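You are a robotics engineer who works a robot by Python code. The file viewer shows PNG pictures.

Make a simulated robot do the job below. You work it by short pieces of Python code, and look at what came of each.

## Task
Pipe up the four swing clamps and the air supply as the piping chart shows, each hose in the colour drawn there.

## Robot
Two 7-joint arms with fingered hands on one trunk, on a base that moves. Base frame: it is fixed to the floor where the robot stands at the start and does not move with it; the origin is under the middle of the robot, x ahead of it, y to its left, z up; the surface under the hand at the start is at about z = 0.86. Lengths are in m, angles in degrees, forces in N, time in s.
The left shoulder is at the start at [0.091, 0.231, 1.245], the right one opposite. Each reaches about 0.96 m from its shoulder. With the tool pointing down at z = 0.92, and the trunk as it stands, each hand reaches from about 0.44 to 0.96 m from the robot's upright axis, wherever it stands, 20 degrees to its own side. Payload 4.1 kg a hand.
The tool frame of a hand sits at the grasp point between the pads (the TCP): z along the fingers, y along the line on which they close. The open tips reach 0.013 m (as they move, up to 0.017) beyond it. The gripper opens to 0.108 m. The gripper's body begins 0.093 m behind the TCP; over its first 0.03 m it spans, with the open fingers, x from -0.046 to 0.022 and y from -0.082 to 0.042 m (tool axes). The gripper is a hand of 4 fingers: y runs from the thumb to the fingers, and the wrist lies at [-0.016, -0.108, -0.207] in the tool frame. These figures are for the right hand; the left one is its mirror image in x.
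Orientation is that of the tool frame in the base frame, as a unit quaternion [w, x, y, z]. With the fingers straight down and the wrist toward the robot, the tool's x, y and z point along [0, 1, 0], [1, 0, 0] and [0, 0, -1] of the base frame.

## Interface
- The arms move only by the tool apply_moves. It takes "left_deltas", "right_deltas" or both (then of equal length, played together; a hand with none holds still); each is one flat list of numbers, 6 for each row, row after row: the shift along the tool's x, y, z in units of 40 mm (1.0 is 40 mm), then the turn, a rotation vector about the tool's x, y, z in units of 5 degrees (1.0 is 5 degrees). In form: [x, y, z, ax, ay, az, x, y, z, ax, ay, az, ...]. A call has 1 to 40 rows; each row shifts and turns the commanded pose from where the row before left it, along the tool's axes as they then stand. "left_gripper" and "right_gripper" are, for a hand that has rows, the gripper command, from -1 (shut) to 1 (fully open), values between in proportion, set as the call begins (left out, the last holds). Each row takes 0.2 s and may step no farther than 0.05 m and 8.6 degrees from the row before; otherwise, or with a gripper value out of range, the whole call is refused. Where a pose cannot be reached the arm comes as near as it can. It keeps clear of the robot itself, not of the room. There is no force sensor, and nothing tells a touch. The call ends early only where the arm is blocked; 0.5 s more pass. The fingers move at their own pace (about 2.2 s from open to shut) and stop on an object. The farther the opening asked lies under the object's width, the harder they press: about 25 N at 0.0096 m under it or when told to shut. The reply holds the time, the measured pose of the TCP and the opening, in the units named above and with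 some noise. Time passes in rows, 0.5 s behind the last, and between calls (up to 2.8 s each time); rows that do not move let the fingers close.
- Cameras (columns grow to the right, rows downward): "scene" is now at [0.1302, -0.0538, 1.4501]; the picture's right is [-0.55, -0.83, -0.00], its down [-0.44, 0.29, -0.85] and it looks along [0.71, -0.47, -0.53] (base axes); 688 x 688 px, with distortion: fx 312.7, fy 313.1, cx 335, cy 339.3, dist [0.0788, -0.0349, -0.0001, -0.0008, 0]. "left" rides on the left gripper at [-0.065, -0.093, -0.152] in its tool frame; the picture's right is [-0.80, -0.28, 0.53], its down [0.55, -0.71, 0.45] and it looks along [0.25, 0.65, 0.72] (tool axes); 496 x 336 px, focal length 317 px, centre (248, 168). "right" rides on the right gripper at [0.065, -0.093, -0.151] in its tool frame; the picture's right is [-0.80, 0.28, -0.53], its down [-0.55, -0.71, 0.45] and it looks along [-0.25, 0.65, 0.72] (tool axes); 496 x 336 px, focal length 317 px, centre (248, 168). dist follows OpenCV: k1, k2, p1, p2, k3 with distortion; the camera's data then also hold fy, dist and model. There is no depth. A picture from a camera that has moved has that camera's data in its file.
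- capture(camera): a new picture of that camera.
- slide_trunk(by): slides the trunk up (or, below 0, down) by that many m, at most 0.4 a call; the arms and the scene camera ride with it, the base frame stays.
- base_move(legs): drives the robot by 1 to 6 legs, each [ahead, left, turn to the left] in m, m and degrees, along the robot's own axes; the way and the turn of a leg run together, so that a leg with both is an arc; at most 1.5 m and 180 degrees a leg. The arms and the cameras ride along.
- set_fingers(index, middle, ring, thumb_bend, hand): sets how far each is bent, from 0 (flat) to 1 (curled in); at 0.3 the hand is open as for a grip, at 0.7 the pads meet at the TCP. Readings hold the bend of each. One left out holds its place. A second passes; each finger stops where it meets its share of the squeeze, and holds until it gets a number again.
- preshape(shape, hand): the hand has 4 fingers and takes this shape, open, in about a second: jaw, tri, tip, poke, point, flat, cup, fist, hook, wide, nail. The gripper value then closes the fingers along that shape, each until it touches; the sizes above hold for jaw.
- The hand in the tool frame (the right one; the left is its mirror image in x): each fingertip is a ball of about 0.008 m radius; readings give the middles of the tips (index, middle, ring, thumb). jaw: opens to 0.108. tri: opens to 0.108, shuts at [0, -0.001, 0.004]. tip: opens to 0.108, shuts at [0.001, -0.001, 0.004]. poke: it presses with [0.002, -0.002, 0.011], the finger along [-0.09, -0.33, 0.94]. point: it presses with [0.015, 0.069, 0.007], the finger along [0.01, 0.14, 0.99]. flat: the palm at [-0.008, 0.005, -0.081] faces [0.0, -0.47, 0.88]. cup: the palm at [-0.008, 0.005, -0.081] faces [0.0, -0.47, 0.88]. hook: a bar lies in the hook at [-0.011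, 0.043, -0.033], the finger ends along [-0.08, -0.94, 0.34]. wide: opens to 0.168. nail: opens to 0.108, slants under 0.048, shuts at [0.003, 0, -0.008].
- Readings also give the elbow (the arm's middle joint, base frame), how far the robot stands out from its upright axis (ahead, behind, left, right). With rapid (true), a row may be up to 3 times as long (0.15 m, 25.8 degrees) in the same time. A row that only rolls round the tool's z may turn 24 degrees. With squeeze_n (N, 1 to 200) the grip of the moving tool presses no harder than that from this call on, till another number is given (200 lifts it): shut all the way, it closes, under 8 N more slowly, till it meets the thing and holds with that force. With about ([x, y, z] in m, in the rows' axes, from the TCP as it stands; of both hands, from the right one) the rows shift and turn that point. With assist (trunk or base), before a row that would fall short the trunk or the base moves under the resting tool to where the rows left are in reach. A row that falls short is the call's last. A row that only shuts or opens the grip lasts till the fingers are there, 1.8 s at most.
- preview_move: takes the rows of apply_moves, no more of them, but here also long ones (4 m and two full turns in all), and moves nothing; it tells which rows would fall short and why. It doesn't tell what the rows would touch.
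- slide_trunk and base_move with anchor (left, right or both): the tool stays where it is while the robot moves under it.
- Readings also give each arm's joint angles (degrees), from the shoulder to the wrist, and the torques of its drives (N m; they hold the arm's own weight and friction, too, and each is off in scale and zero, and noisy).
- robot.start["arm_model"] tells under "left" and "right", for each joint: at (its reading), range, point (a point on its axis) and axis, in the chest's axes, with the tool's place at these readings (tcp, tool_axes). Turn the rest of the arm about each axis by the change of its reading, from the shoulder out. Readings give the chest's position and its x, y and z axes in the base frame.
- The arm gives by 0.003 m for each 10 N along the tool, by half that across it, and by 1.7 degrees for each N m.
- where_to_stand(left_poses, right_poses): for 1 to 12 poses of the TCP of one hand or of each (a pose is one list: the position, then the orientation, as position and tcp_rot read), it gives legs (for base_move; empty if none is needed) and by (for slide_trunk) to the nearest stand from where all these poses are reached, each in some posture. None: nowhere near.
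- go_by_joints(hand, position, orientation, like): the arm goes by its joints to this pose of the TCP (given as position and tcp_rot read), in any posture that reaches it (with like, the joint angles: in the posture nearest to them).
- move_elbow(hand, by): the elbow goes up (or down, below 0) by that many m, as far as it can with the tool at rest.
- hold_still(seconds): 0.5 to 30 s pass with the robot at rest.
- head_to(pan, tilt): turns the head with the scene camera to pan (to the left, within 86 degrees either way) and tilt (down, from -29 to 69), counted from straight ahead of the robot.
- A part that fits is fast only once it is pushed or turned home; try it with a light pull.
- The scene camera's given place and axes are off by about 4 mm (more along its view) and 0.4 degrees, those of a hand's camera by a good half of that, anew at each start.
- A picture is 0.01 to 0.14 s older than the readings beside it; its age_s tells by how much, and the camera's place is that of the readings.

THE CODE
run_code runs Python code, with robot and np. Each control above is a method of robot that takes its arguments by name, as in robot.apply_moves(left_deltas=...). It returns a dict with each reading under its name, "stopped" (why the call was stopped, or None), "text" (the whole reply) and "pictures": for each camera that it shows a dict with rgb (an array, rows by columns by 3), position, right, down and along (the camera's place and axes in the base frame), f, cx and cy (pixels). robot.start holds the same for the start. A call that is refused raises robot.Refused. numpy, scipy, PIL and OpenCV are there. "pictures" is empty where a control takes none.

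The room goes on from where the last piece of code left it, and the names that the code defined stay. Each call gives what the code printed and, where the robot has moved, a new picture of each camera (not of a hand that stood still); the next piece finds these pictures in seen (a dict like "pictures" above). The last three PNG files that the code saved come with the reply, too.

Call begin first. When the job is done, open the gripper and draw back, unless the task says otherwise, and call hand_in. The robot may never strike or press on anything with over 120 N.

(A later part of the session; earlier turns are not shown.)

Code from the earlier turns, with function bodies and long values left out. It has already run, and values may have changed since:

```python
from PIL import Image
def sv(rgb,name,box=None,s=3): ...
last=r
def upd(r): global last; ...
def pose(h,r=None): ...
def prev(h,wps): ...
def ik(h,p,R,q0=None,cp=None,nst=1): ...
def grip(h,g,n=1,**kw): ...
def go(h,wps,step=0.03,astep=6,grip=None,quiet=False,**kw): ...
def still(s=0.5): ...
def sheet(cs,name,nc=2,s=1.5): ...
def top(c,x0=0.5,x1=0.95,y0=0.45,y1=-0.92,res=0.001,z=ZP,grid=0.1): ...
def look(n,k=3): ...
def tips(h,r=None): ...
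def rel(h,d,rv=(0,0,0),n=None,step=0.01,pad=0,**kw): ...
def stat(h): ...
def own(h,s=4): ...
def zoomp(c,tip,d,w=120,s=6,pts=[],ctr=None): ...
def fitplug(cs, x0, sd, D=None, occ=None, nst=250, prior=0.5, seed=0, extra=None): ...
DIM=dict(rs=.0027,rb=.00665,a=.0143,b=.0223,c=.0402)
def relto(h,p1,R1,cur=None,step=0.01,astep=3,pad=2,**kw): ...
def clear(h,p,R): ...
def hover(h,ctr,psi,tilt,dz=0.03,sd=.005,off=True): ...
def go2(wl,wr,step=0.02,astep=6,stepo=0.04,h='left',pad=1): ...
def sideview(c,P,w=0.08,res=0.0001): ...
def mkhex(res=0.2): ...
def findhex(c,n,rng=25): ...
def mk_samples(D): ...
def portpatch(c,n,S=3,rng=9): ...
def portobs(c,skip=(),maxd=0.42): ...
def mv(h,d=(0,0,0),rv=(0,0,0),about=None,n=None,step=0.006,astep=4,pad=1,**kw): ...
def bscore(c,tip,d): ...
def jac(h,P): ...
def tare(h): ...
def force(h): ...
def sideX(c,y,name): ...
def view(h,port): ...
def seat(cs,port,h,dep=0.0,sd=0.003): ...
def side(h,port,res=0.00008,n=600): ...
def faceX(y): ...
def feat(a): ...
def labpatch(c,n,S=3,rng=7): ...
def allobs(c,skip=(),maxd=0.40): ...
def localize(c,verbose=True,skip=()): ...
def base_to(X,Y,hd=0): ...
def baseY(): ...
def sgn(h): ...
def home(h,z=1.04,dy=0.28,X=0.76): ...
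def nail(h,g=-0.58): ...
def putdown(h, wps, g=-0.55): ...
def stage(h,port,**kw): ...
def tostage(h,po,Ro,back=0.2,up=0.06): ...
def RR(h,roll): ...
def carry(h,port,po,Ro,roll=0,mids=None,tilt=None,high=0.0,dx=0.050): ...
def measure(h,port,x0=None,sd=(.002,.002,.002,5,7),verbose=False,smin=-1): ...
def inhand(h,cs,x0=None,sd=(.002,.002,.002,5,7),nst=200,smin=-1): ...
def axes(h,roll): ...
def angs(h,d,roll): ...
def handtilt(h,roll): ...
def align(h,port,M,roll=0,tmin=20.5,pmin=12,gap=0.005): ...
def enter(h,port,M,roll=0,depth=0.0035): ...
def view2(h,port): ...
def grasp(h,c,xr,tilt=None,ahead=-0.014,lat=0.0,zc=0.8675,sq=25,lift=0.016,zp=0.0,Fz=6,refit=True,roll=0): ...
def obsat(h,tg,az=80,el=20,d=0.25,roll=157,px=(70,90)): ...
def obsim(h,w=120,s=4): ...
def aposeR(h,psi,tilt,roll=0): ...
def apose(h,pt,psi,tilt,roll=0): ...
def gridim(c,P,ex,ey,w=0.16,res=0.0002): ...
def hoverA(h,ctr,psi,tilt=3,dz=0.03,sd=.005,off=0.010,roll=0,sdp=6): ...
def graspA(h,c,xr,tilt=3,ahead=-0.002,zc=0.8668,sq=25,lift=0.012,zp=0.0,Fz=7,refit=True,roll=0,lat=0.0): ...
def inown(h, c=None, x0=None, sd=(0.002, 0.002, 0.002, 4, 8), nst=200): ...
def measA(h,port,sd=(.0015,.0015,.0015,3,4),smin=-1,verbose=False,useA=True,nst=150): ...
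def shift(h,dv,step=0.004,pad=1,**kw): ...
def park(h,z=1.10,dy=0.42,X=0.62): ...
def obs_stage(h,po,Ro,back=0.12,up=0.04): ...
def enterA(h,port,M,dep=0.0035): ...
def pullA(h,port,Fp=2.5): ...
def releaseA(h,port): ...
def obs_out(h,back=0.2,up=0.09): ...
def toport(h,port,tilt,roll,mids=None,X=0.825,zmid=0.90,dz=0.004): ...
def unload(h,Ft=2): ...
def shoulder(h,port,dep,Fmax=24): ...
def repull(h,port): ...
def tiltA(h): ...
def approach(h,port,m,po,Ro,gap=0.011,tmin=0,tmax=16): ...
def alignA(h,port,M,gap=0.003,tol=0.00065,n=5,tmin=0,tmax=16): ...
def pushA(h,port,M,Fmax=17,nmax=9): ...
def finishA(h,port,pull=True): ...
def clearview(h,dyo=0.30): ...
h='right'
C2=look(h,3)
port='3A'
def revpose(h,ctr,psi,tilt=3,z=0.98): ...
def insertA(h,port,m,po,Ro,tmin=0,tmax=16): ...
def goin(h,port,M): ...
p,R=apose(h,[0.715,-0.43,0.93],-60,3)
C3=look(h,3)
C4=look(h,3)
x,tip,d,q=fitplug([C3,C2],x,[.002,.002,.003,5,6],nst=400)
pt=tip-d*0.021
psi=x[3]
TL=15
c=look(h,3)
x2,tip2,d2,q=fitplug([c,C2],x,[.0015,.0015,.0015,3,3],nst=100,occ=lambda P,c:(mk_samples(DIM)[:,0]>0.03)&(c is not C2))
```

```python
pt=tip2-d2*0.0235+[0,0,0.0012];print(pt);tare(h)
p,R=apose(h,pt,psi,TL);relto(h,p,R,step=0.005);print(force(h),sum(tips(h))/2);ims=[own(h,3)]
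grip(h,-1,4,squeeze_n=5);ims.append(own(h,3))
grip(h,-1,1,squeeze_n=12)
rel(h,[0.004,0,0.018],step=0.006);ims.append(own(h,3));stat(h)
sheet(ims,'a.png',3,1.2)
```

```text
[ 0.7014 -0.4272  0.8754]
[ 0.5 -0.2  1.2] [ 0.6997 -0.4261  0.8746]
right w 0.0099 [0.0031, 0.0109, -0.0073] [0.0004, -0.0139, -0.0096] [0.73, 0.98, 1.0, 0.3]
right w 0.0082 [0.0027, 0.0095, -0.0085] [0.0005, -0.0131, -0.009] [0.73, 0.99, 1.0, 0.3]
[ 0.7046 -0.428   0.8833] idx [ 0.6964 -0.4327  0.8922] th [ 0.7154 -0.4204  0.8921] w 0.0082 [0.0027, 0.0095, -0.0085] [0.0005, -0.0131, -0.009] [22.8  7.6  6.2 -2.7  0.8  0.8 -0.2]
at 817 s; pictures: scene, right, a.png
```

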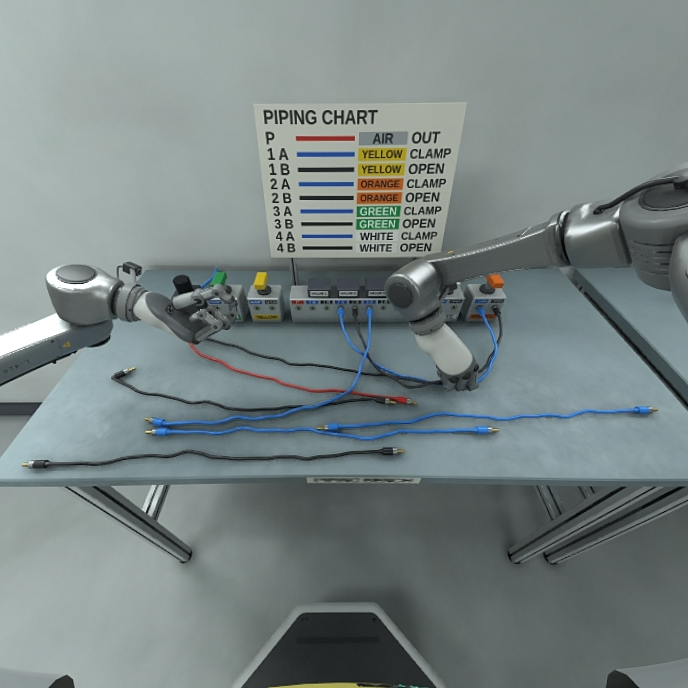

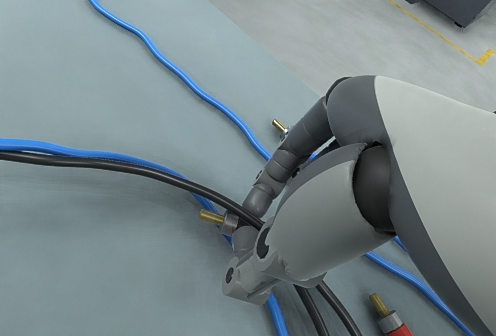

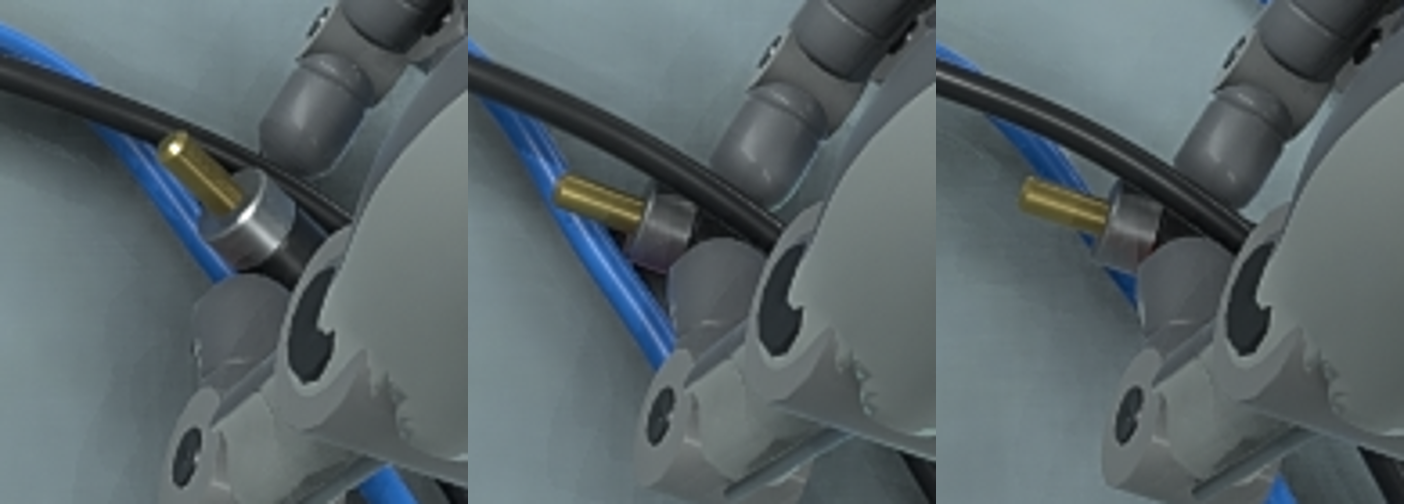

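```python
tare(h)
go(h,[apose(h,[0.735,-0.438,0.890],-60,10),apose(h,[0.755,-0.442,0.876],-60,6),apose(h,[0.757,-0.442,0.872],-60,6)],step=0.008,quiet=True);print(force(h),last[h+'_grip_width']);ims=[own(h,3)]
grip(h,-0.45,2,squeeze_n=5);ims.append(own(h,3))
rel(h,[0,0,0.015],step=0.008);ims.append(own(h,3))
sheet(ims,'a.png',3,1.2)
```

```text
[ 3.2 -0.4 -2.1] 0.0086
right w 0.0321 [0.0009, 0.0246, -0.0072] [-0.0003, -0.0232, -0.0091] [0.65, 0.93, 0.95, 0.3]
at 822 s; pictures: scene, right, a.png
```

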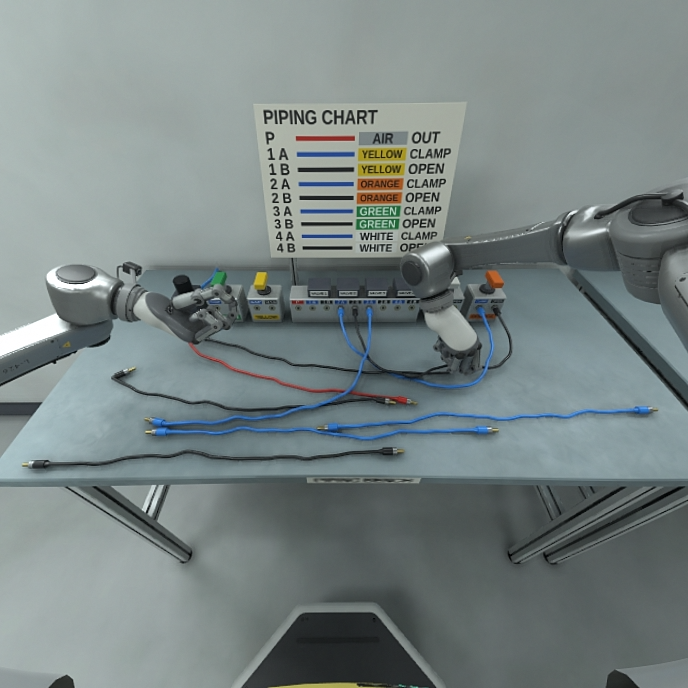

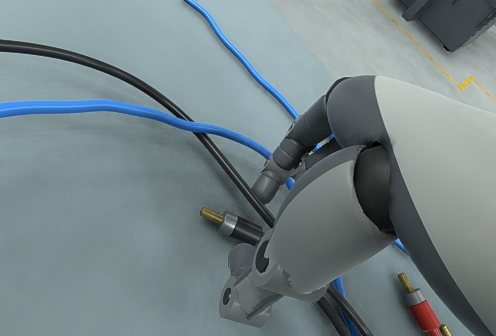

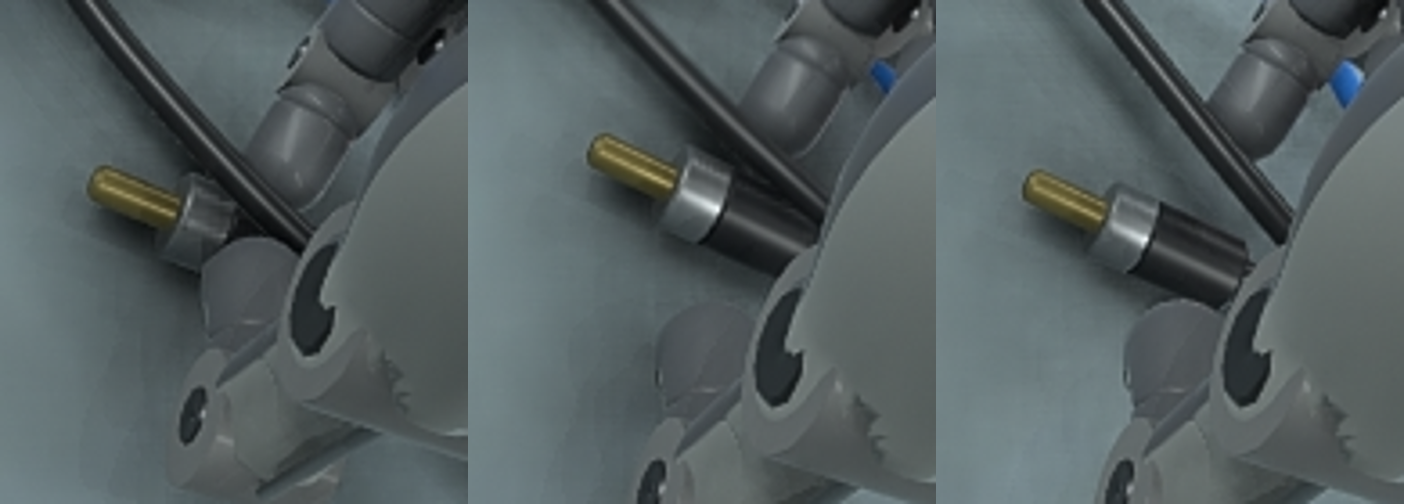

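```python
rel(h,[0,0,0.004]);rel(h,[-0.045,-0.015,0],step=0.01);ims=[look(h,1)]
grip(h,0.4,2,squeeze_n=5);ims.append(look(h,1))
rel(h,[-0.005,0,0.04],step=0.01);ims.append(look(h,1))
sheet(ims,'a.png',3,1.1);stat(h)
```

```text
right w 0.0721 [0.0002, 0.0449, 0.0034] [-0.0054, -0.0446, 0.0025] [0.42, 0.93, 0.95, 0.43]
[ 0.7041 -0.4562  0.923 ] idx [ 0.6654 -0.4791  0.9196] th [ 0.7404 -0.4301  0.9192] w 0.0729 [0.0002, 0.0449, 0.0034] [-0.005, -0.0445, 0.0033] [23.3  7.7  6.5 -2.2  1.   0.6 -0.2]
at 829 s; pictures: scene, right, a.png
```

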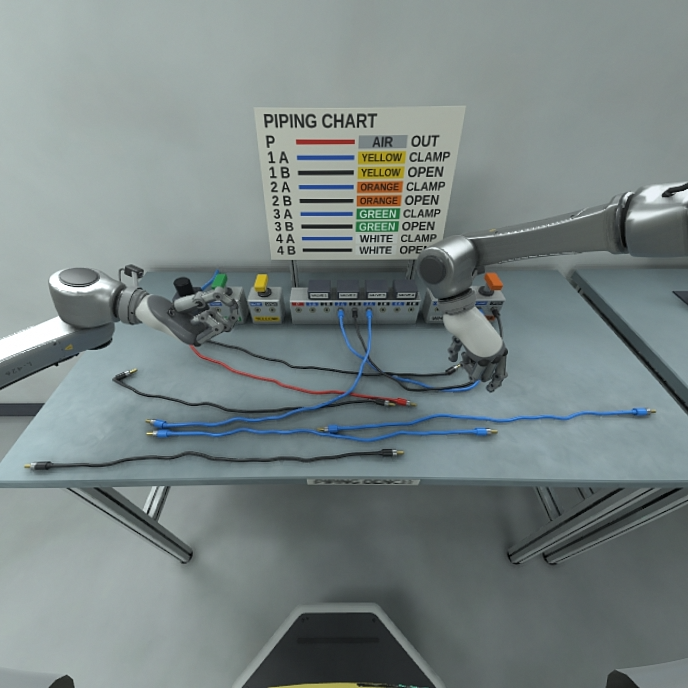

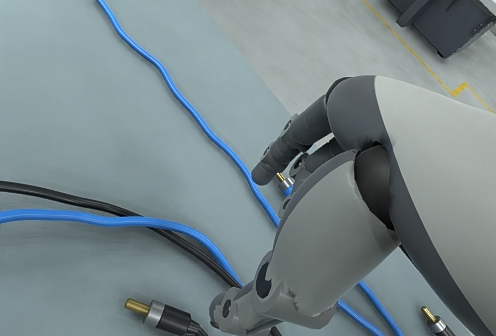

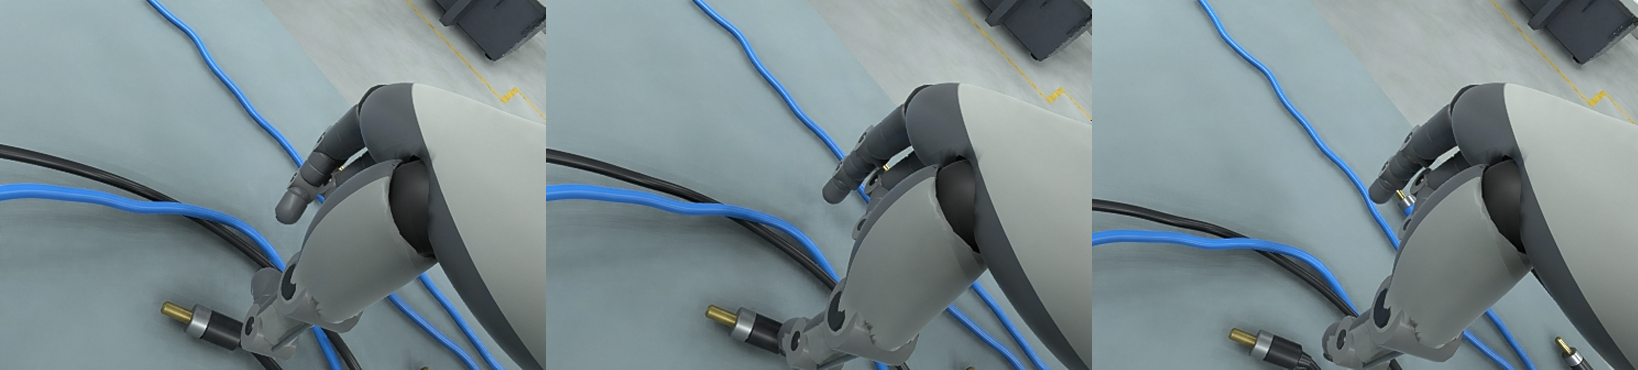

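```python
port='3B';nail(h)
c,xr=hoverA(h,[0.756,-0.438],-52,tilt=3,sd=0.006,sdp=8)
if c is not None: print(prev(h,[apose(h,[0.756,-0.438,0.87],-52,3),apose(h,[0.79,-0.37,0.91],-30,4,8),apose(h,[0.825,-0.30,0.915],0,4,20),apose(h,[0.90,-0.30,0.911],0,3,20)])['text'])
Image.fromarray(top(look('scene'))).save('b.png')
```

```text
right w 0.0232 [0.0021, 0.0189, -0.0085] [-0.0003, -0.0202, -0.0085] [0.71, 0.93, 0.95, 0.3]
right p [ 0.764  -0.4299  0.8894] x [ 0.615 -0.787  0.055] y [-0.788 -0.615  0.004] z [ 0.031 -0.046 -0.998] w 0.0233 q [88.2, 39.8, -109.8, 63.8, -72.1, 97.3, -1.7] elb [ 0.606 -0.533  1.255]
[  0.7505  -0.4368   0.868  -56.0315   0.    ] [np.float64(0.4)]
every row is in reach
right fingertips at the last pose, as now bent (base frame): [[0.726, -0.618, 0.905], [0.715, -0.606, 0.952], [0.699, -0.6, 0.961], [0.737, -0.584, 0.919]]
at 833 s; pictures: scene, right, a.png, b.png
```

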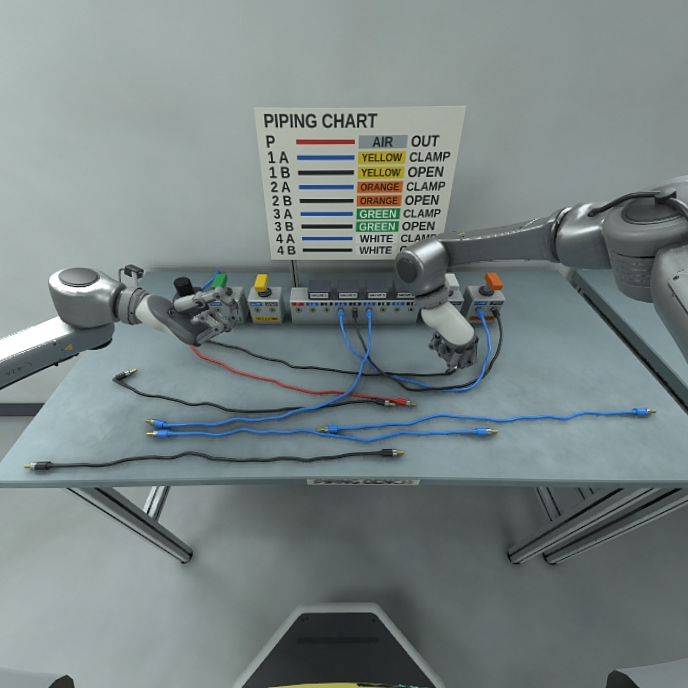

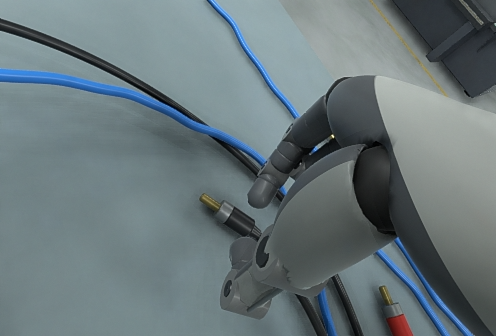

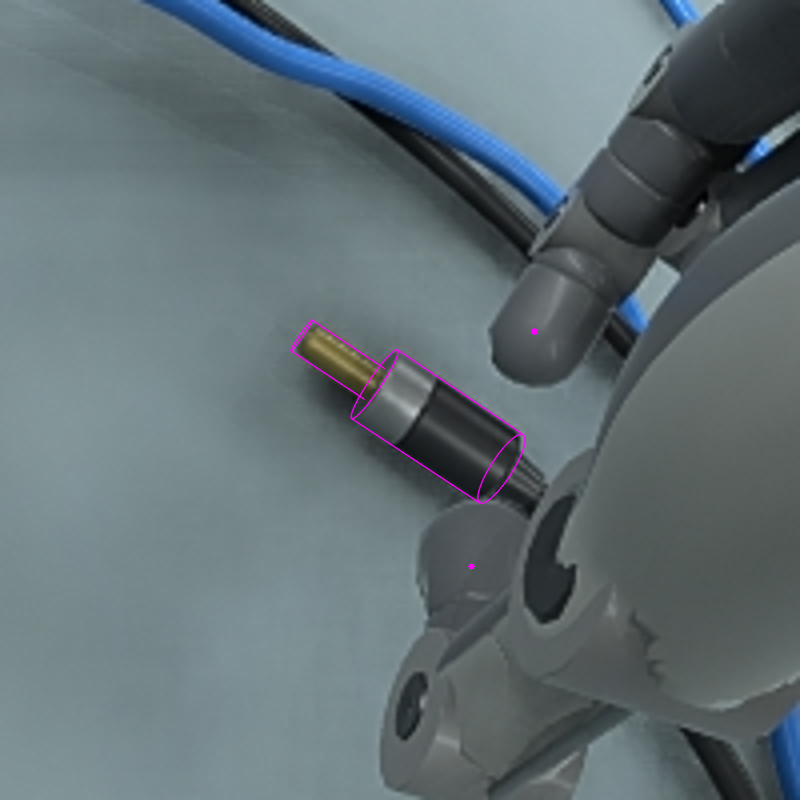

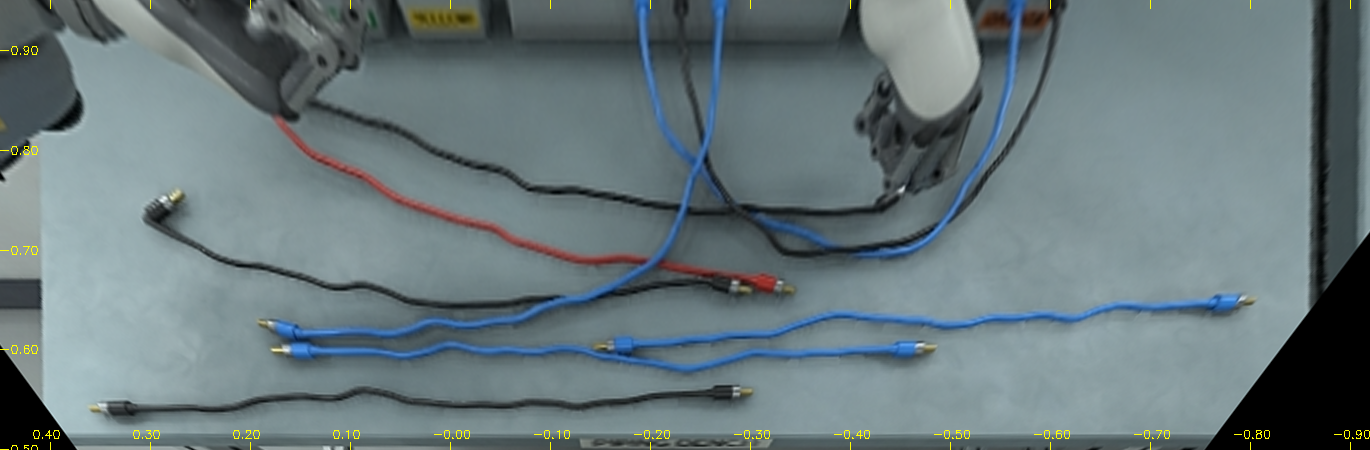

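```python
po,Ro=stage(h,port)
ims=graspA(h,c,xr,tilt=3,sq=16,lift=0.015,ahead=-0.002)
sheet(ims,'a.png',4,1)
m=inown(h)
if last[h+'_grip_width']>0.008: m=toport(h,port,5,20,mids=[(0.80,-0.42,0.90,-45),(0.825,-0.35,0.915,-20)],dz=0.006)
```

```text
obs [ 0.7709 -0.2502  0.9751] [0.025 0.053 0.134] (np.float64(0.0), array([ 45.,  34., -56.,  79., -52.,  43., -67.]), np.float64(57.0)) 0.08
refit [-0.5  0.4  0. ] [np.float64(0.37)]
F [ 1.7  0.5 -5.7] [ 0.7485 -0.4348  0.8681]
F [  1.7   2.9 -11. ] [ 0.748  -0.4356  0.8689]
right w 0.0136 [0.0026, 0.0132, -0.0091] [0.0027, -0.0136, -0.0103] [0.72, 0.96, 0.97, 0.3]
[ 0.7466 -0.434   0.8591] idx [ 0.7368 -0.4432  0.8683] th [ 0.756  -0.4298  0.8693] w 0.0119 [0.0026, 0.0132, -0.0091] [0.0023, -0.0102, -0.0101] [21.8  6.8  5.1 -2.7  0.7 -0.4 -0.3]
[ 0.7484 -0.4349  0.8712] idx [ 0.7387 -0.4429  0.8792] th [ 0.7579 -0.4307  0.8814] w 0.0104 [0.0016, 0.0125, -0.0079] [0.0023, -0.0102, -0.0101] [24.6  8.   6.5 -3.6  1.   0.7 -0.2]
t 838.6 w 0.0104 psi -57.5 pit -2.6 [0.35] s 0.0338 axis off(tool) [-0.1  0.1  0.9] rel pitch -5.5 yaw 1.5
right p [ 0.8226 -0.2963  0.9077] x [ 0.996 -0.028  0.083] y [ 0.002 -0.94  -0.341] z [ 0.088  0.34  -0.937] w 0.01 q [93.7, 37.7, -105.1, 73.8, -86.2, 75.1, -33.9] elb [ 0.612 -0.508  1.289]
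right [('3B', 0.93, 0.2), ('4A', 0.91, 0.0), ('4B', 0.89, 0.1), ('L3A', 0.87, 0.4), ('L3B', 0.9, 0.4), ('L4A', 0.86, 0.5)] [ 0.  -2.4 -0.6 -0.7  1.6  1.5]
t 841.5 w 0.0100 psi -0.3 pit -1.7 [0.47] s 0.0337 axis off(tool) [-0.1 -0.2  0.9] rel pitch -6.5 yaw 1.0
at 841 s; pictures: scene, right, a.png, b.png
```

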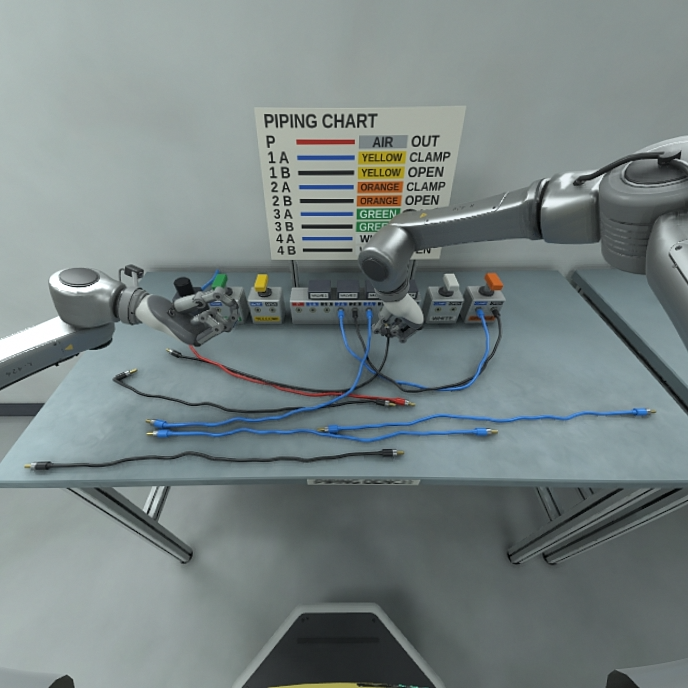

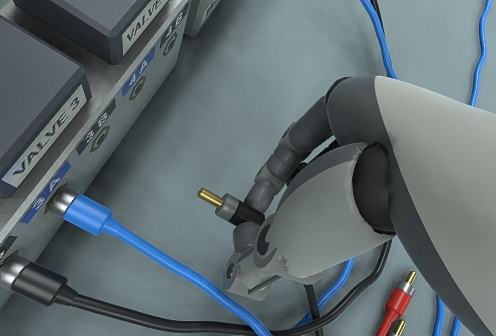

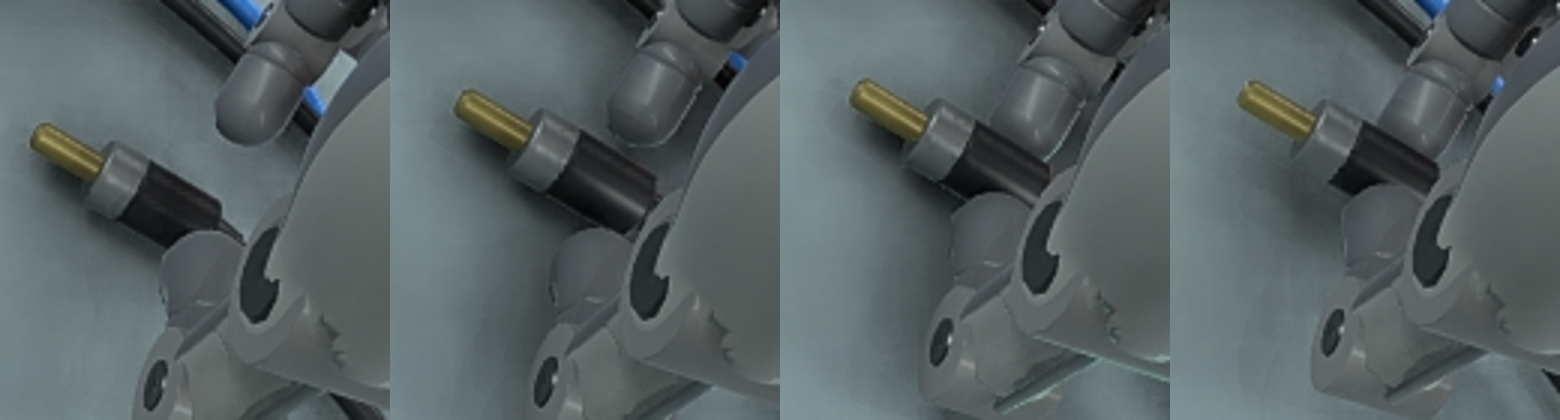

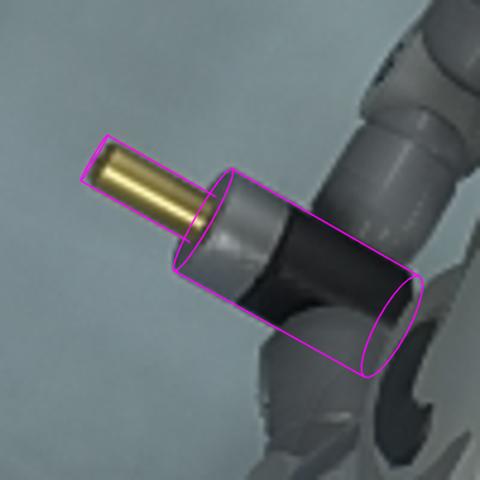

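```python
M=insertA(h,port,m,po,Ro,tmin=2)
```

```text
t 845.2 w 0.0100 ERR [-12.6  -1.1   2.5] psi -1.7 pit 0.9 [0.39 0.42] s 0.0339 off [-0.2 -0.   1.7] rel p -5.7 y 2.1 lm 8
t 846.3 w 0.0103 ERR [-5.2 -1.7 -0.2] psi -0.6 pit 1.7 [0.4  0.46] s 0.0334 off [-0.2  0.2  2.2] rel p -5.2 y 2.2 lm 5
t 847.2 w 0.0103 ERR [-3.6 -0.5 -0.3] psi -0.1 pit 2.7 [0.39 0.46] s 0.0336 off [-0.2 -0.   2. ] rel p -4.5 y 1.4 lm 6
tilt 7.5
enter F [3.2 1.  0.5] [ 5.3 -1.  -0.6]
t 848.5 w 0.0104 ERR [ 2.4 -0.9 -0.3] psi -0.8 pit 2.6 [0.33 0.35] s 0.0336 off [-0.1 -0.   1.6] rel p -4.4 y 2.1 lm 4
 push F [ 1.6  0.5 -0.2] to go 7.4 [1.1 1. ] 0.0101
 push F [ 6.7  2.  -1. ] to go 6.5 [0.8 3. ] 0.0093
 push F [10.5  3.4 -2.4] to go 4.3 [1.  2.2] 0.0095
 push F [14.3  3.6 -3.3] to go 1.2 [0.7 1. ] 0.0099
 push F [12.7  3.3 -2.2] to go -1.1 [0.3 1.5] 0.0097
 push F [14.6  3.2 -4. ] to go -3.3 [0.5 1.9] 0.0097
 push F [19.6  4.5 -4.6] to go -3.9 [-1.   2.6] 0.0097
at 854 s; pictures: scene, right, left, a.png, b.png
```

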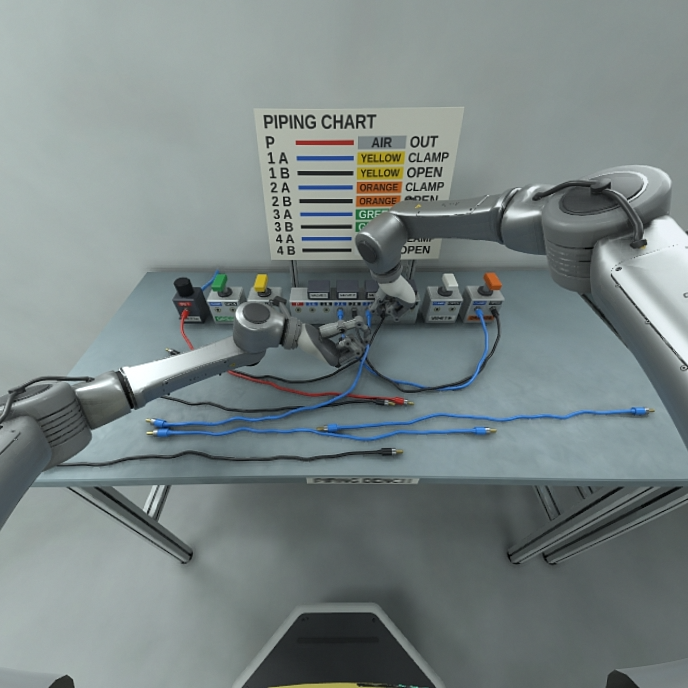

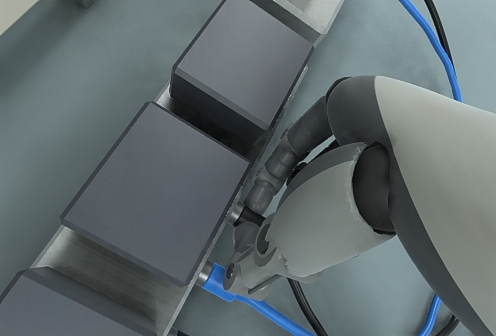

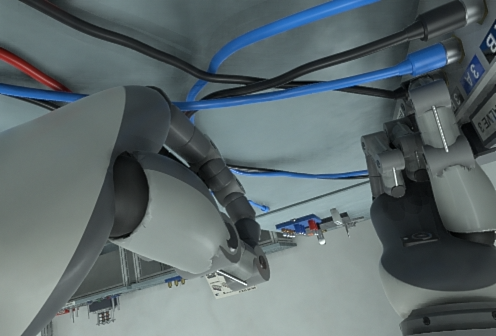

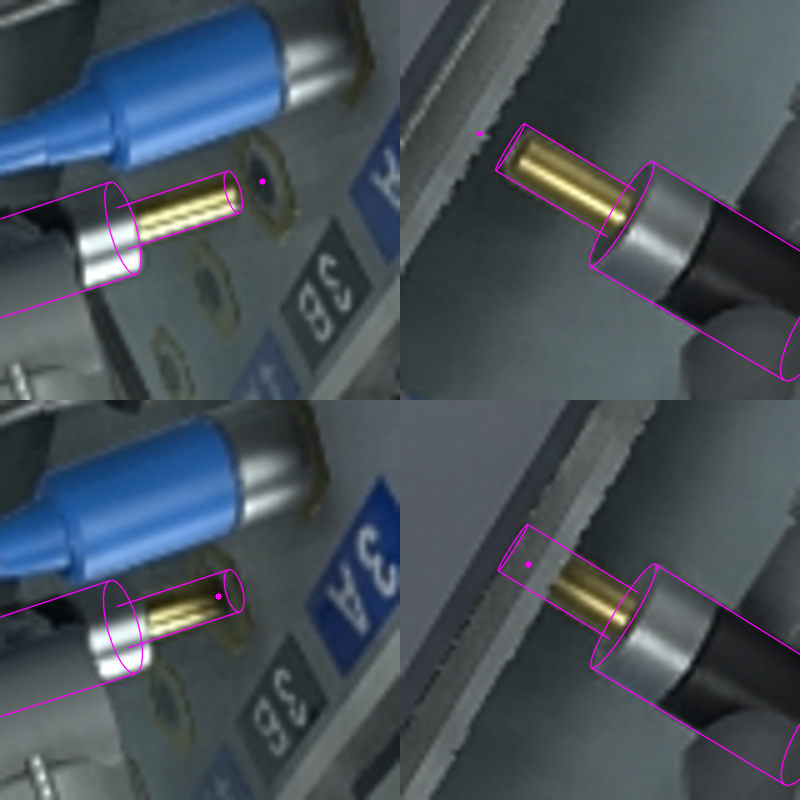

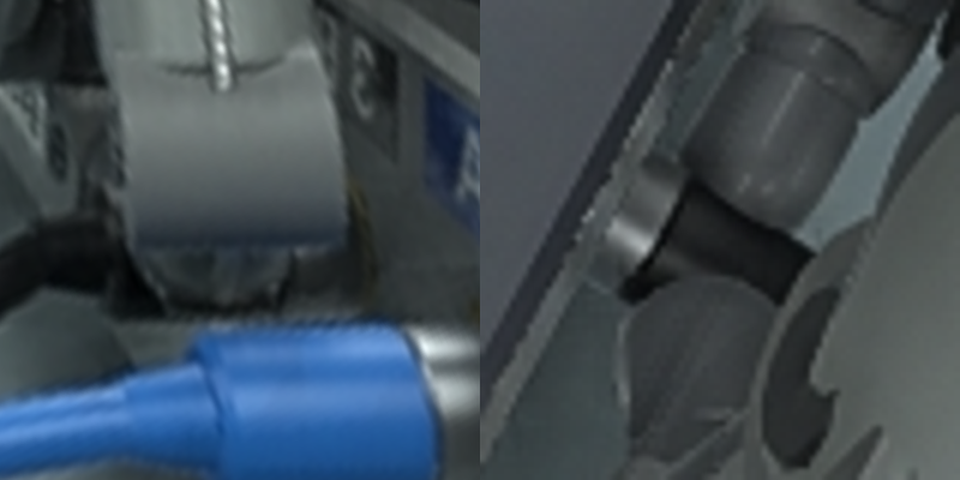

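```python
finishA(h,port);c=clearview(h)
```

```text
pull F [10.8  3.9 -2.6] [-0.5 -0.4  0. ]
 pull F [ 2.5  3.4 -2.4] [-2.1  0.5 -1.2]
 pull F [-2.8  3.2 -2.3] [-2.6  0.5 -1.2]
held True
right w 0.0199 [0.0031, 0.0173, -0.0065] [0.0015, -0.0173, -0.0095] [0.71, 0.96, 0.97, 0.3]
gap -0.7 mm psi -0.4 pit -0.1 [0.41] [-16.5   0.1  -0.8]
right p [ 0.7197 -0.5433  1.0798] x [-0.408  0.906 -0.111] y [0.876 0.423 0.233] z [ 0.258 -0.002 -0.966] w 0.0206 q [18.0, 90.5, -17.8, 134.3, 57.5, -47.0, 36.0] elb [ 0.293 -0.8    1.231]
at 869 s; pictures: scene, right, left, a.png, b.png
```

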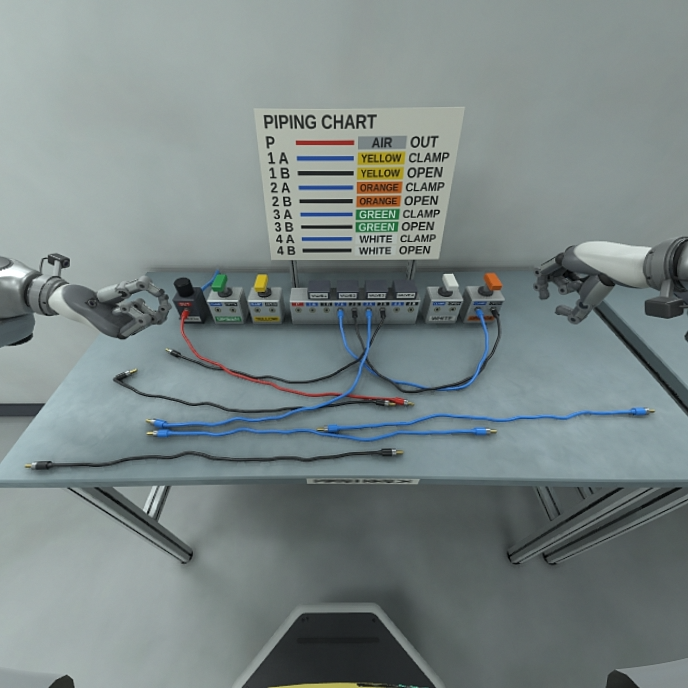

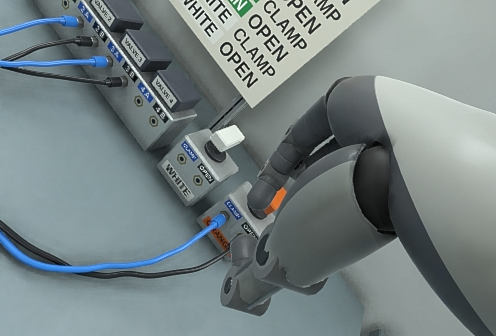

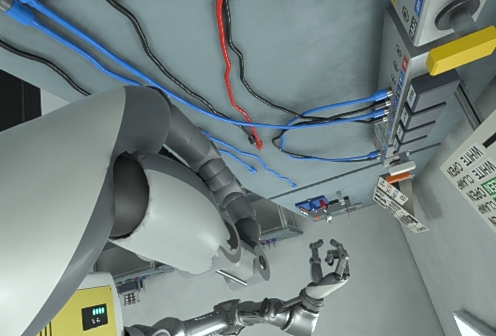

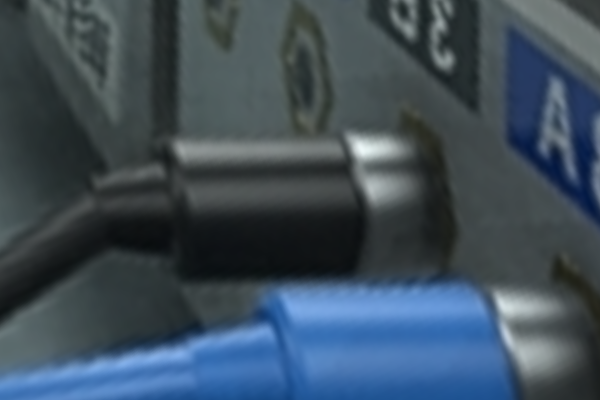

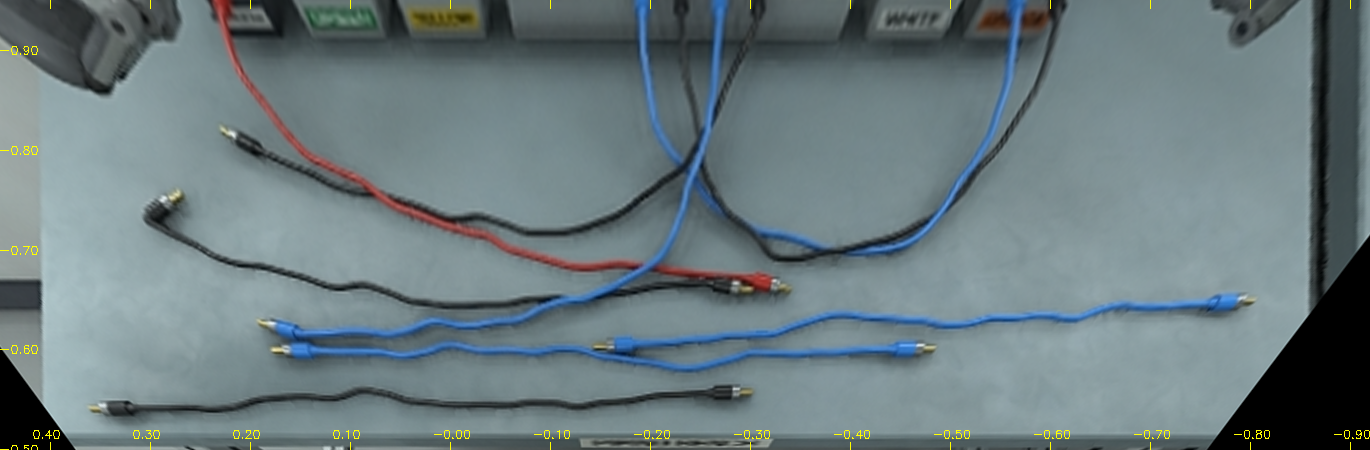

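```python
h='right'
revpose(h,[0.60,-0.46],-90);nail(h)
c,xr=hoverA(h,[0.60,-0.46],-90,tilt=3,sd=0.006)
```

```text
(np.float64(0.0), array([  88.,   66., -104.,   99.,  -57.,   91.,   42.]), np.float64(24.0), array([ 0.52, -0.67,  1.31])) (np.float64(0.0), array([  75.,   60., -101.,   92.,  -65.,   85.,   40.]), np.float64(30.0), array([ 0.53, -0.66,  1.23]))
right p [ 0.5976 -0.458   0.972 ] x [ 0.002 -0.999  0.053] y [-1.    -0.002  0.   ] z [-0.    -0.053 -0.999] w 0.0206 q [85.4, 66.6, -100.0, 100.2, -59.2, 92.2, 43.5] elb [ 0.513 -0.679  1.298]
right w 0.0231 [0.002, 0.0193, -0.0077] [-0.0001, -0.0201, -0.0085] [0.7, 0.93, 0.95, 0.3]
right p [ 0.6101 -0.4586  0.8889] x [-0.007 -0.999  0.05 ] y [-1.     0.007  0.001] z [-0.001 -0.05  -0.999] w 0.0232 q [79.5, 61.1, -103.1, 93.4, -62.5, 86.3, 39.9] elb [ 0.532 -0.665  1.254]
[  0.602   -0.4539   0.868  -88.9749   0.    ] [np.float64(0.35)]
at 876 s; pictures: scene, right, a.png
```

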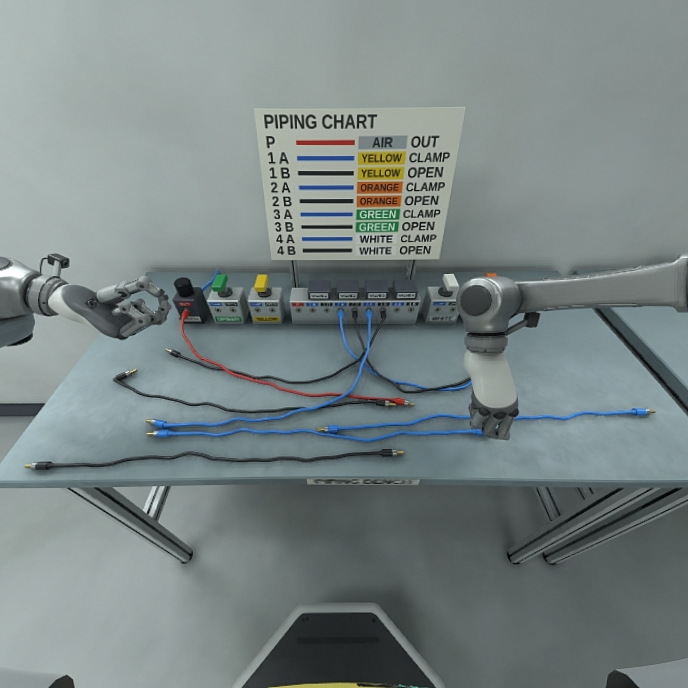

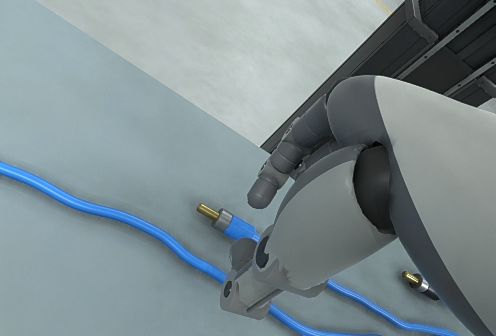

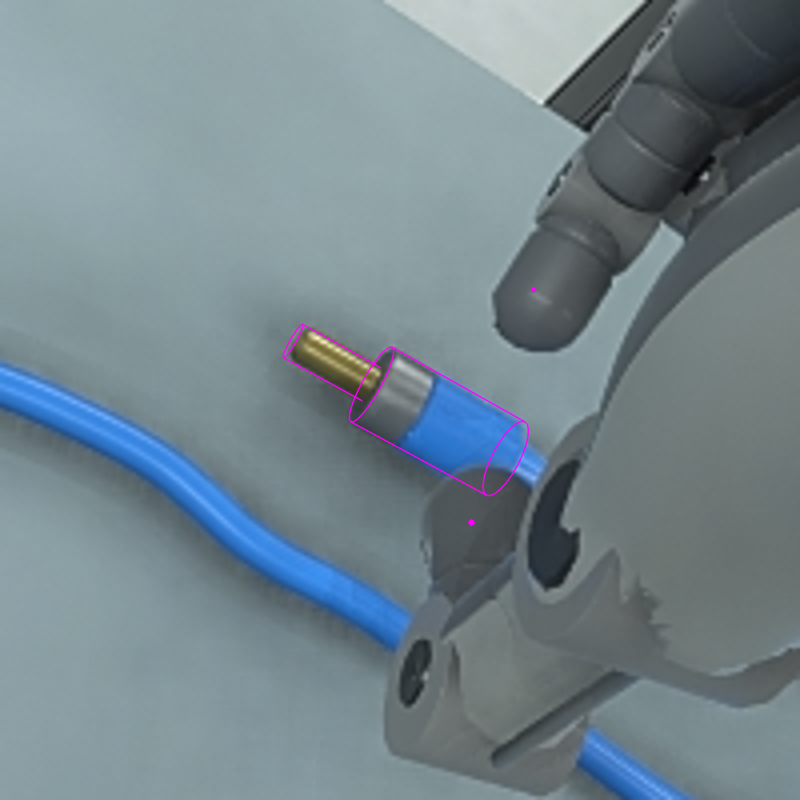

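```python
def dropA(h,wps,g=-0.55):
    go(h,[apose(h,w[:3],w[3],3) for w in wps],step=0.02,quiet=True);print('w',last[h+'_grip_width'])
    w=wps[-1];go(h,[apose(h,[w[0],w[1],0.8715],w[3],3)],step=0.006,quiet=True)
    grip(h,g,2,squeeze_n=5);rel(h,[0,0,0.05],step=0.015)
ims=graspA(h,c,xr,tilt=3,sq=12,lift=0.008,ahead=0.0,Fz=4,lat=0.001)
if last[h+'_grip_width']>0.006: dropA(h,[(0.585,-0.555,0.878,-92)])
home('right',z=1.06,dy=0.3,X=0.74)
c=look('scene');Image.fromarray(top(c)).save('b.png')
```

```text
refit [1.1 0.2 0. ] [np.float64(0.39)]
F [ 0.2  1.  -1.8] [ 0.6012 -0.4534  0.8682]
F [-0.6  0.8 -5.4] [ 0.6009 -0.4537  0.8686]
right w 0.0084 [0.0034, 0.0127, -0.0069] [0.0013, -0.0125, -0.0074] [0.72, 0.96, 0.97, 0.28]
[ 0.6003 -0.4525  0.8599] idx [ 0.5894 -0.4548  0.8676] th [ 0.613  -0.4534  0.8687] w 0.0085 [0.0025, 0.011, -0.0076] [0.0016, -0.0127, -0.0087] [17.4  8.   5.4 -0.6  0.7 -0.3 -0.3]
[ 0.6002 -0.453   0.8653] idx [ 0.588  -0.4548  0.8726] th [ 0.6132 -0.4545  0.8736] w 0.0063 [0.0019, 0.0122, -0.0072] [0.0022, -0.013, -0.0082] [20.4  8.7  7.4 -0.   1.4  0.5 -0.2]
w 0.0064
right w 0.0244 [0.002, 0.02, -0.0079] [0.0006, -0.0211, -0.0093] [0.7, 0.93, 0.95, 0.29]
right p [ 0.7403 -0.4833  1.0596] x [-0.41   0.906 -0.105] y [0.875 0.423 0.236] z [ 0.259  0.005 -0.966] w 0.0247 q [40.2, 87.0, -44.8, 135.2, 45.1, -48.5, 49.1] elb [ 0.351 -0.784  1.229]
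at 892 s; pictures: scene, right, b.png
```

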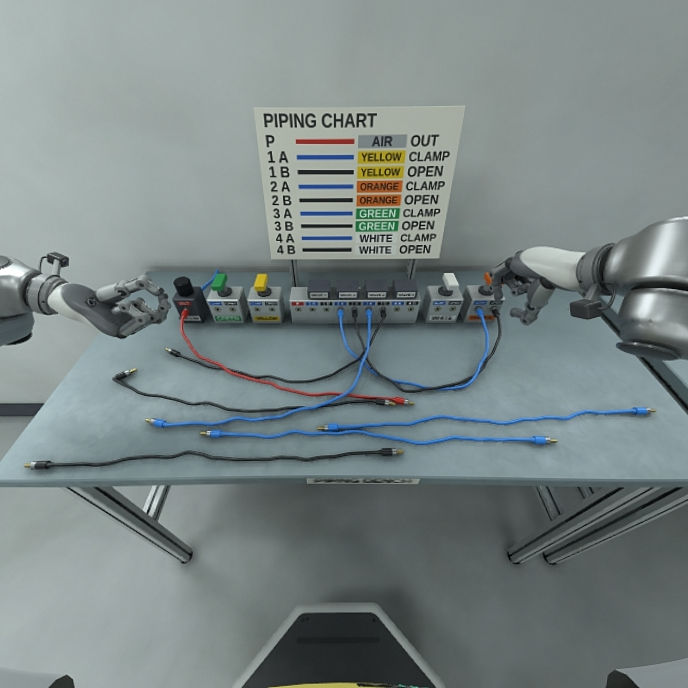

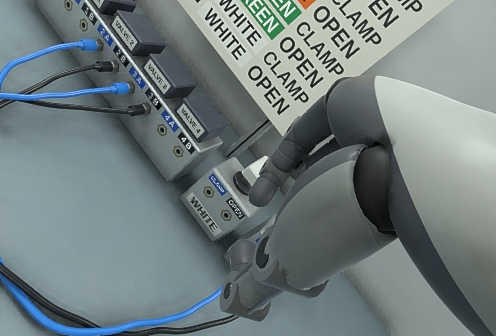

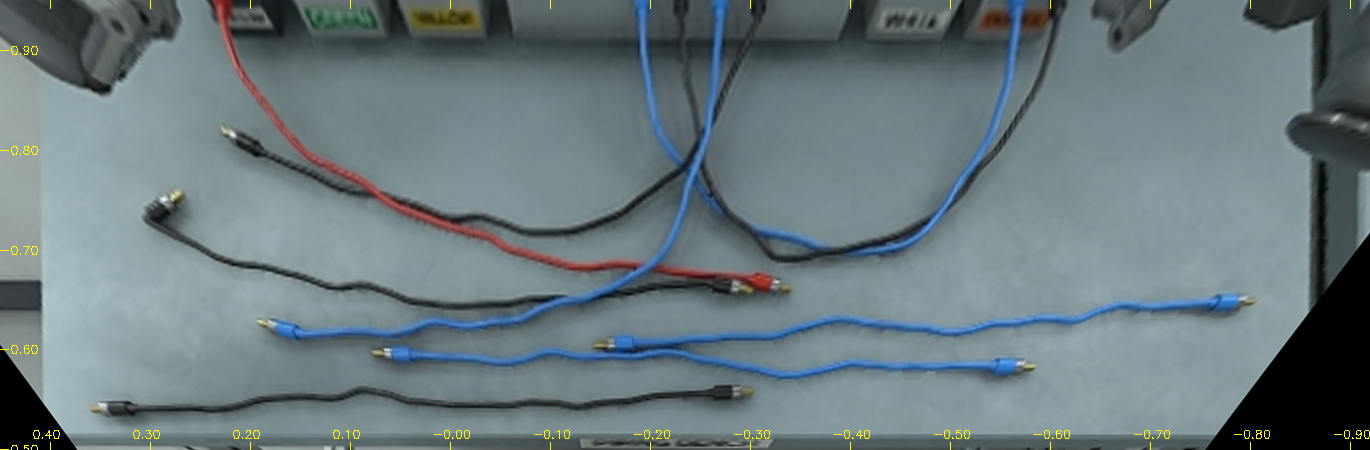

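```python
go('left',[(np.array([0.72,0.05,1.09]),None)],step=0.04,quiet=True)
upd(robot.head_to(pan=65,tilt=30));c=look('scene');sv(c['rgb'],'a.png',s=1.3)
upd(robot.head_to(pan=0,tilt=45))
```

```text
at 896 s; pictures: scene, left, a.png
```

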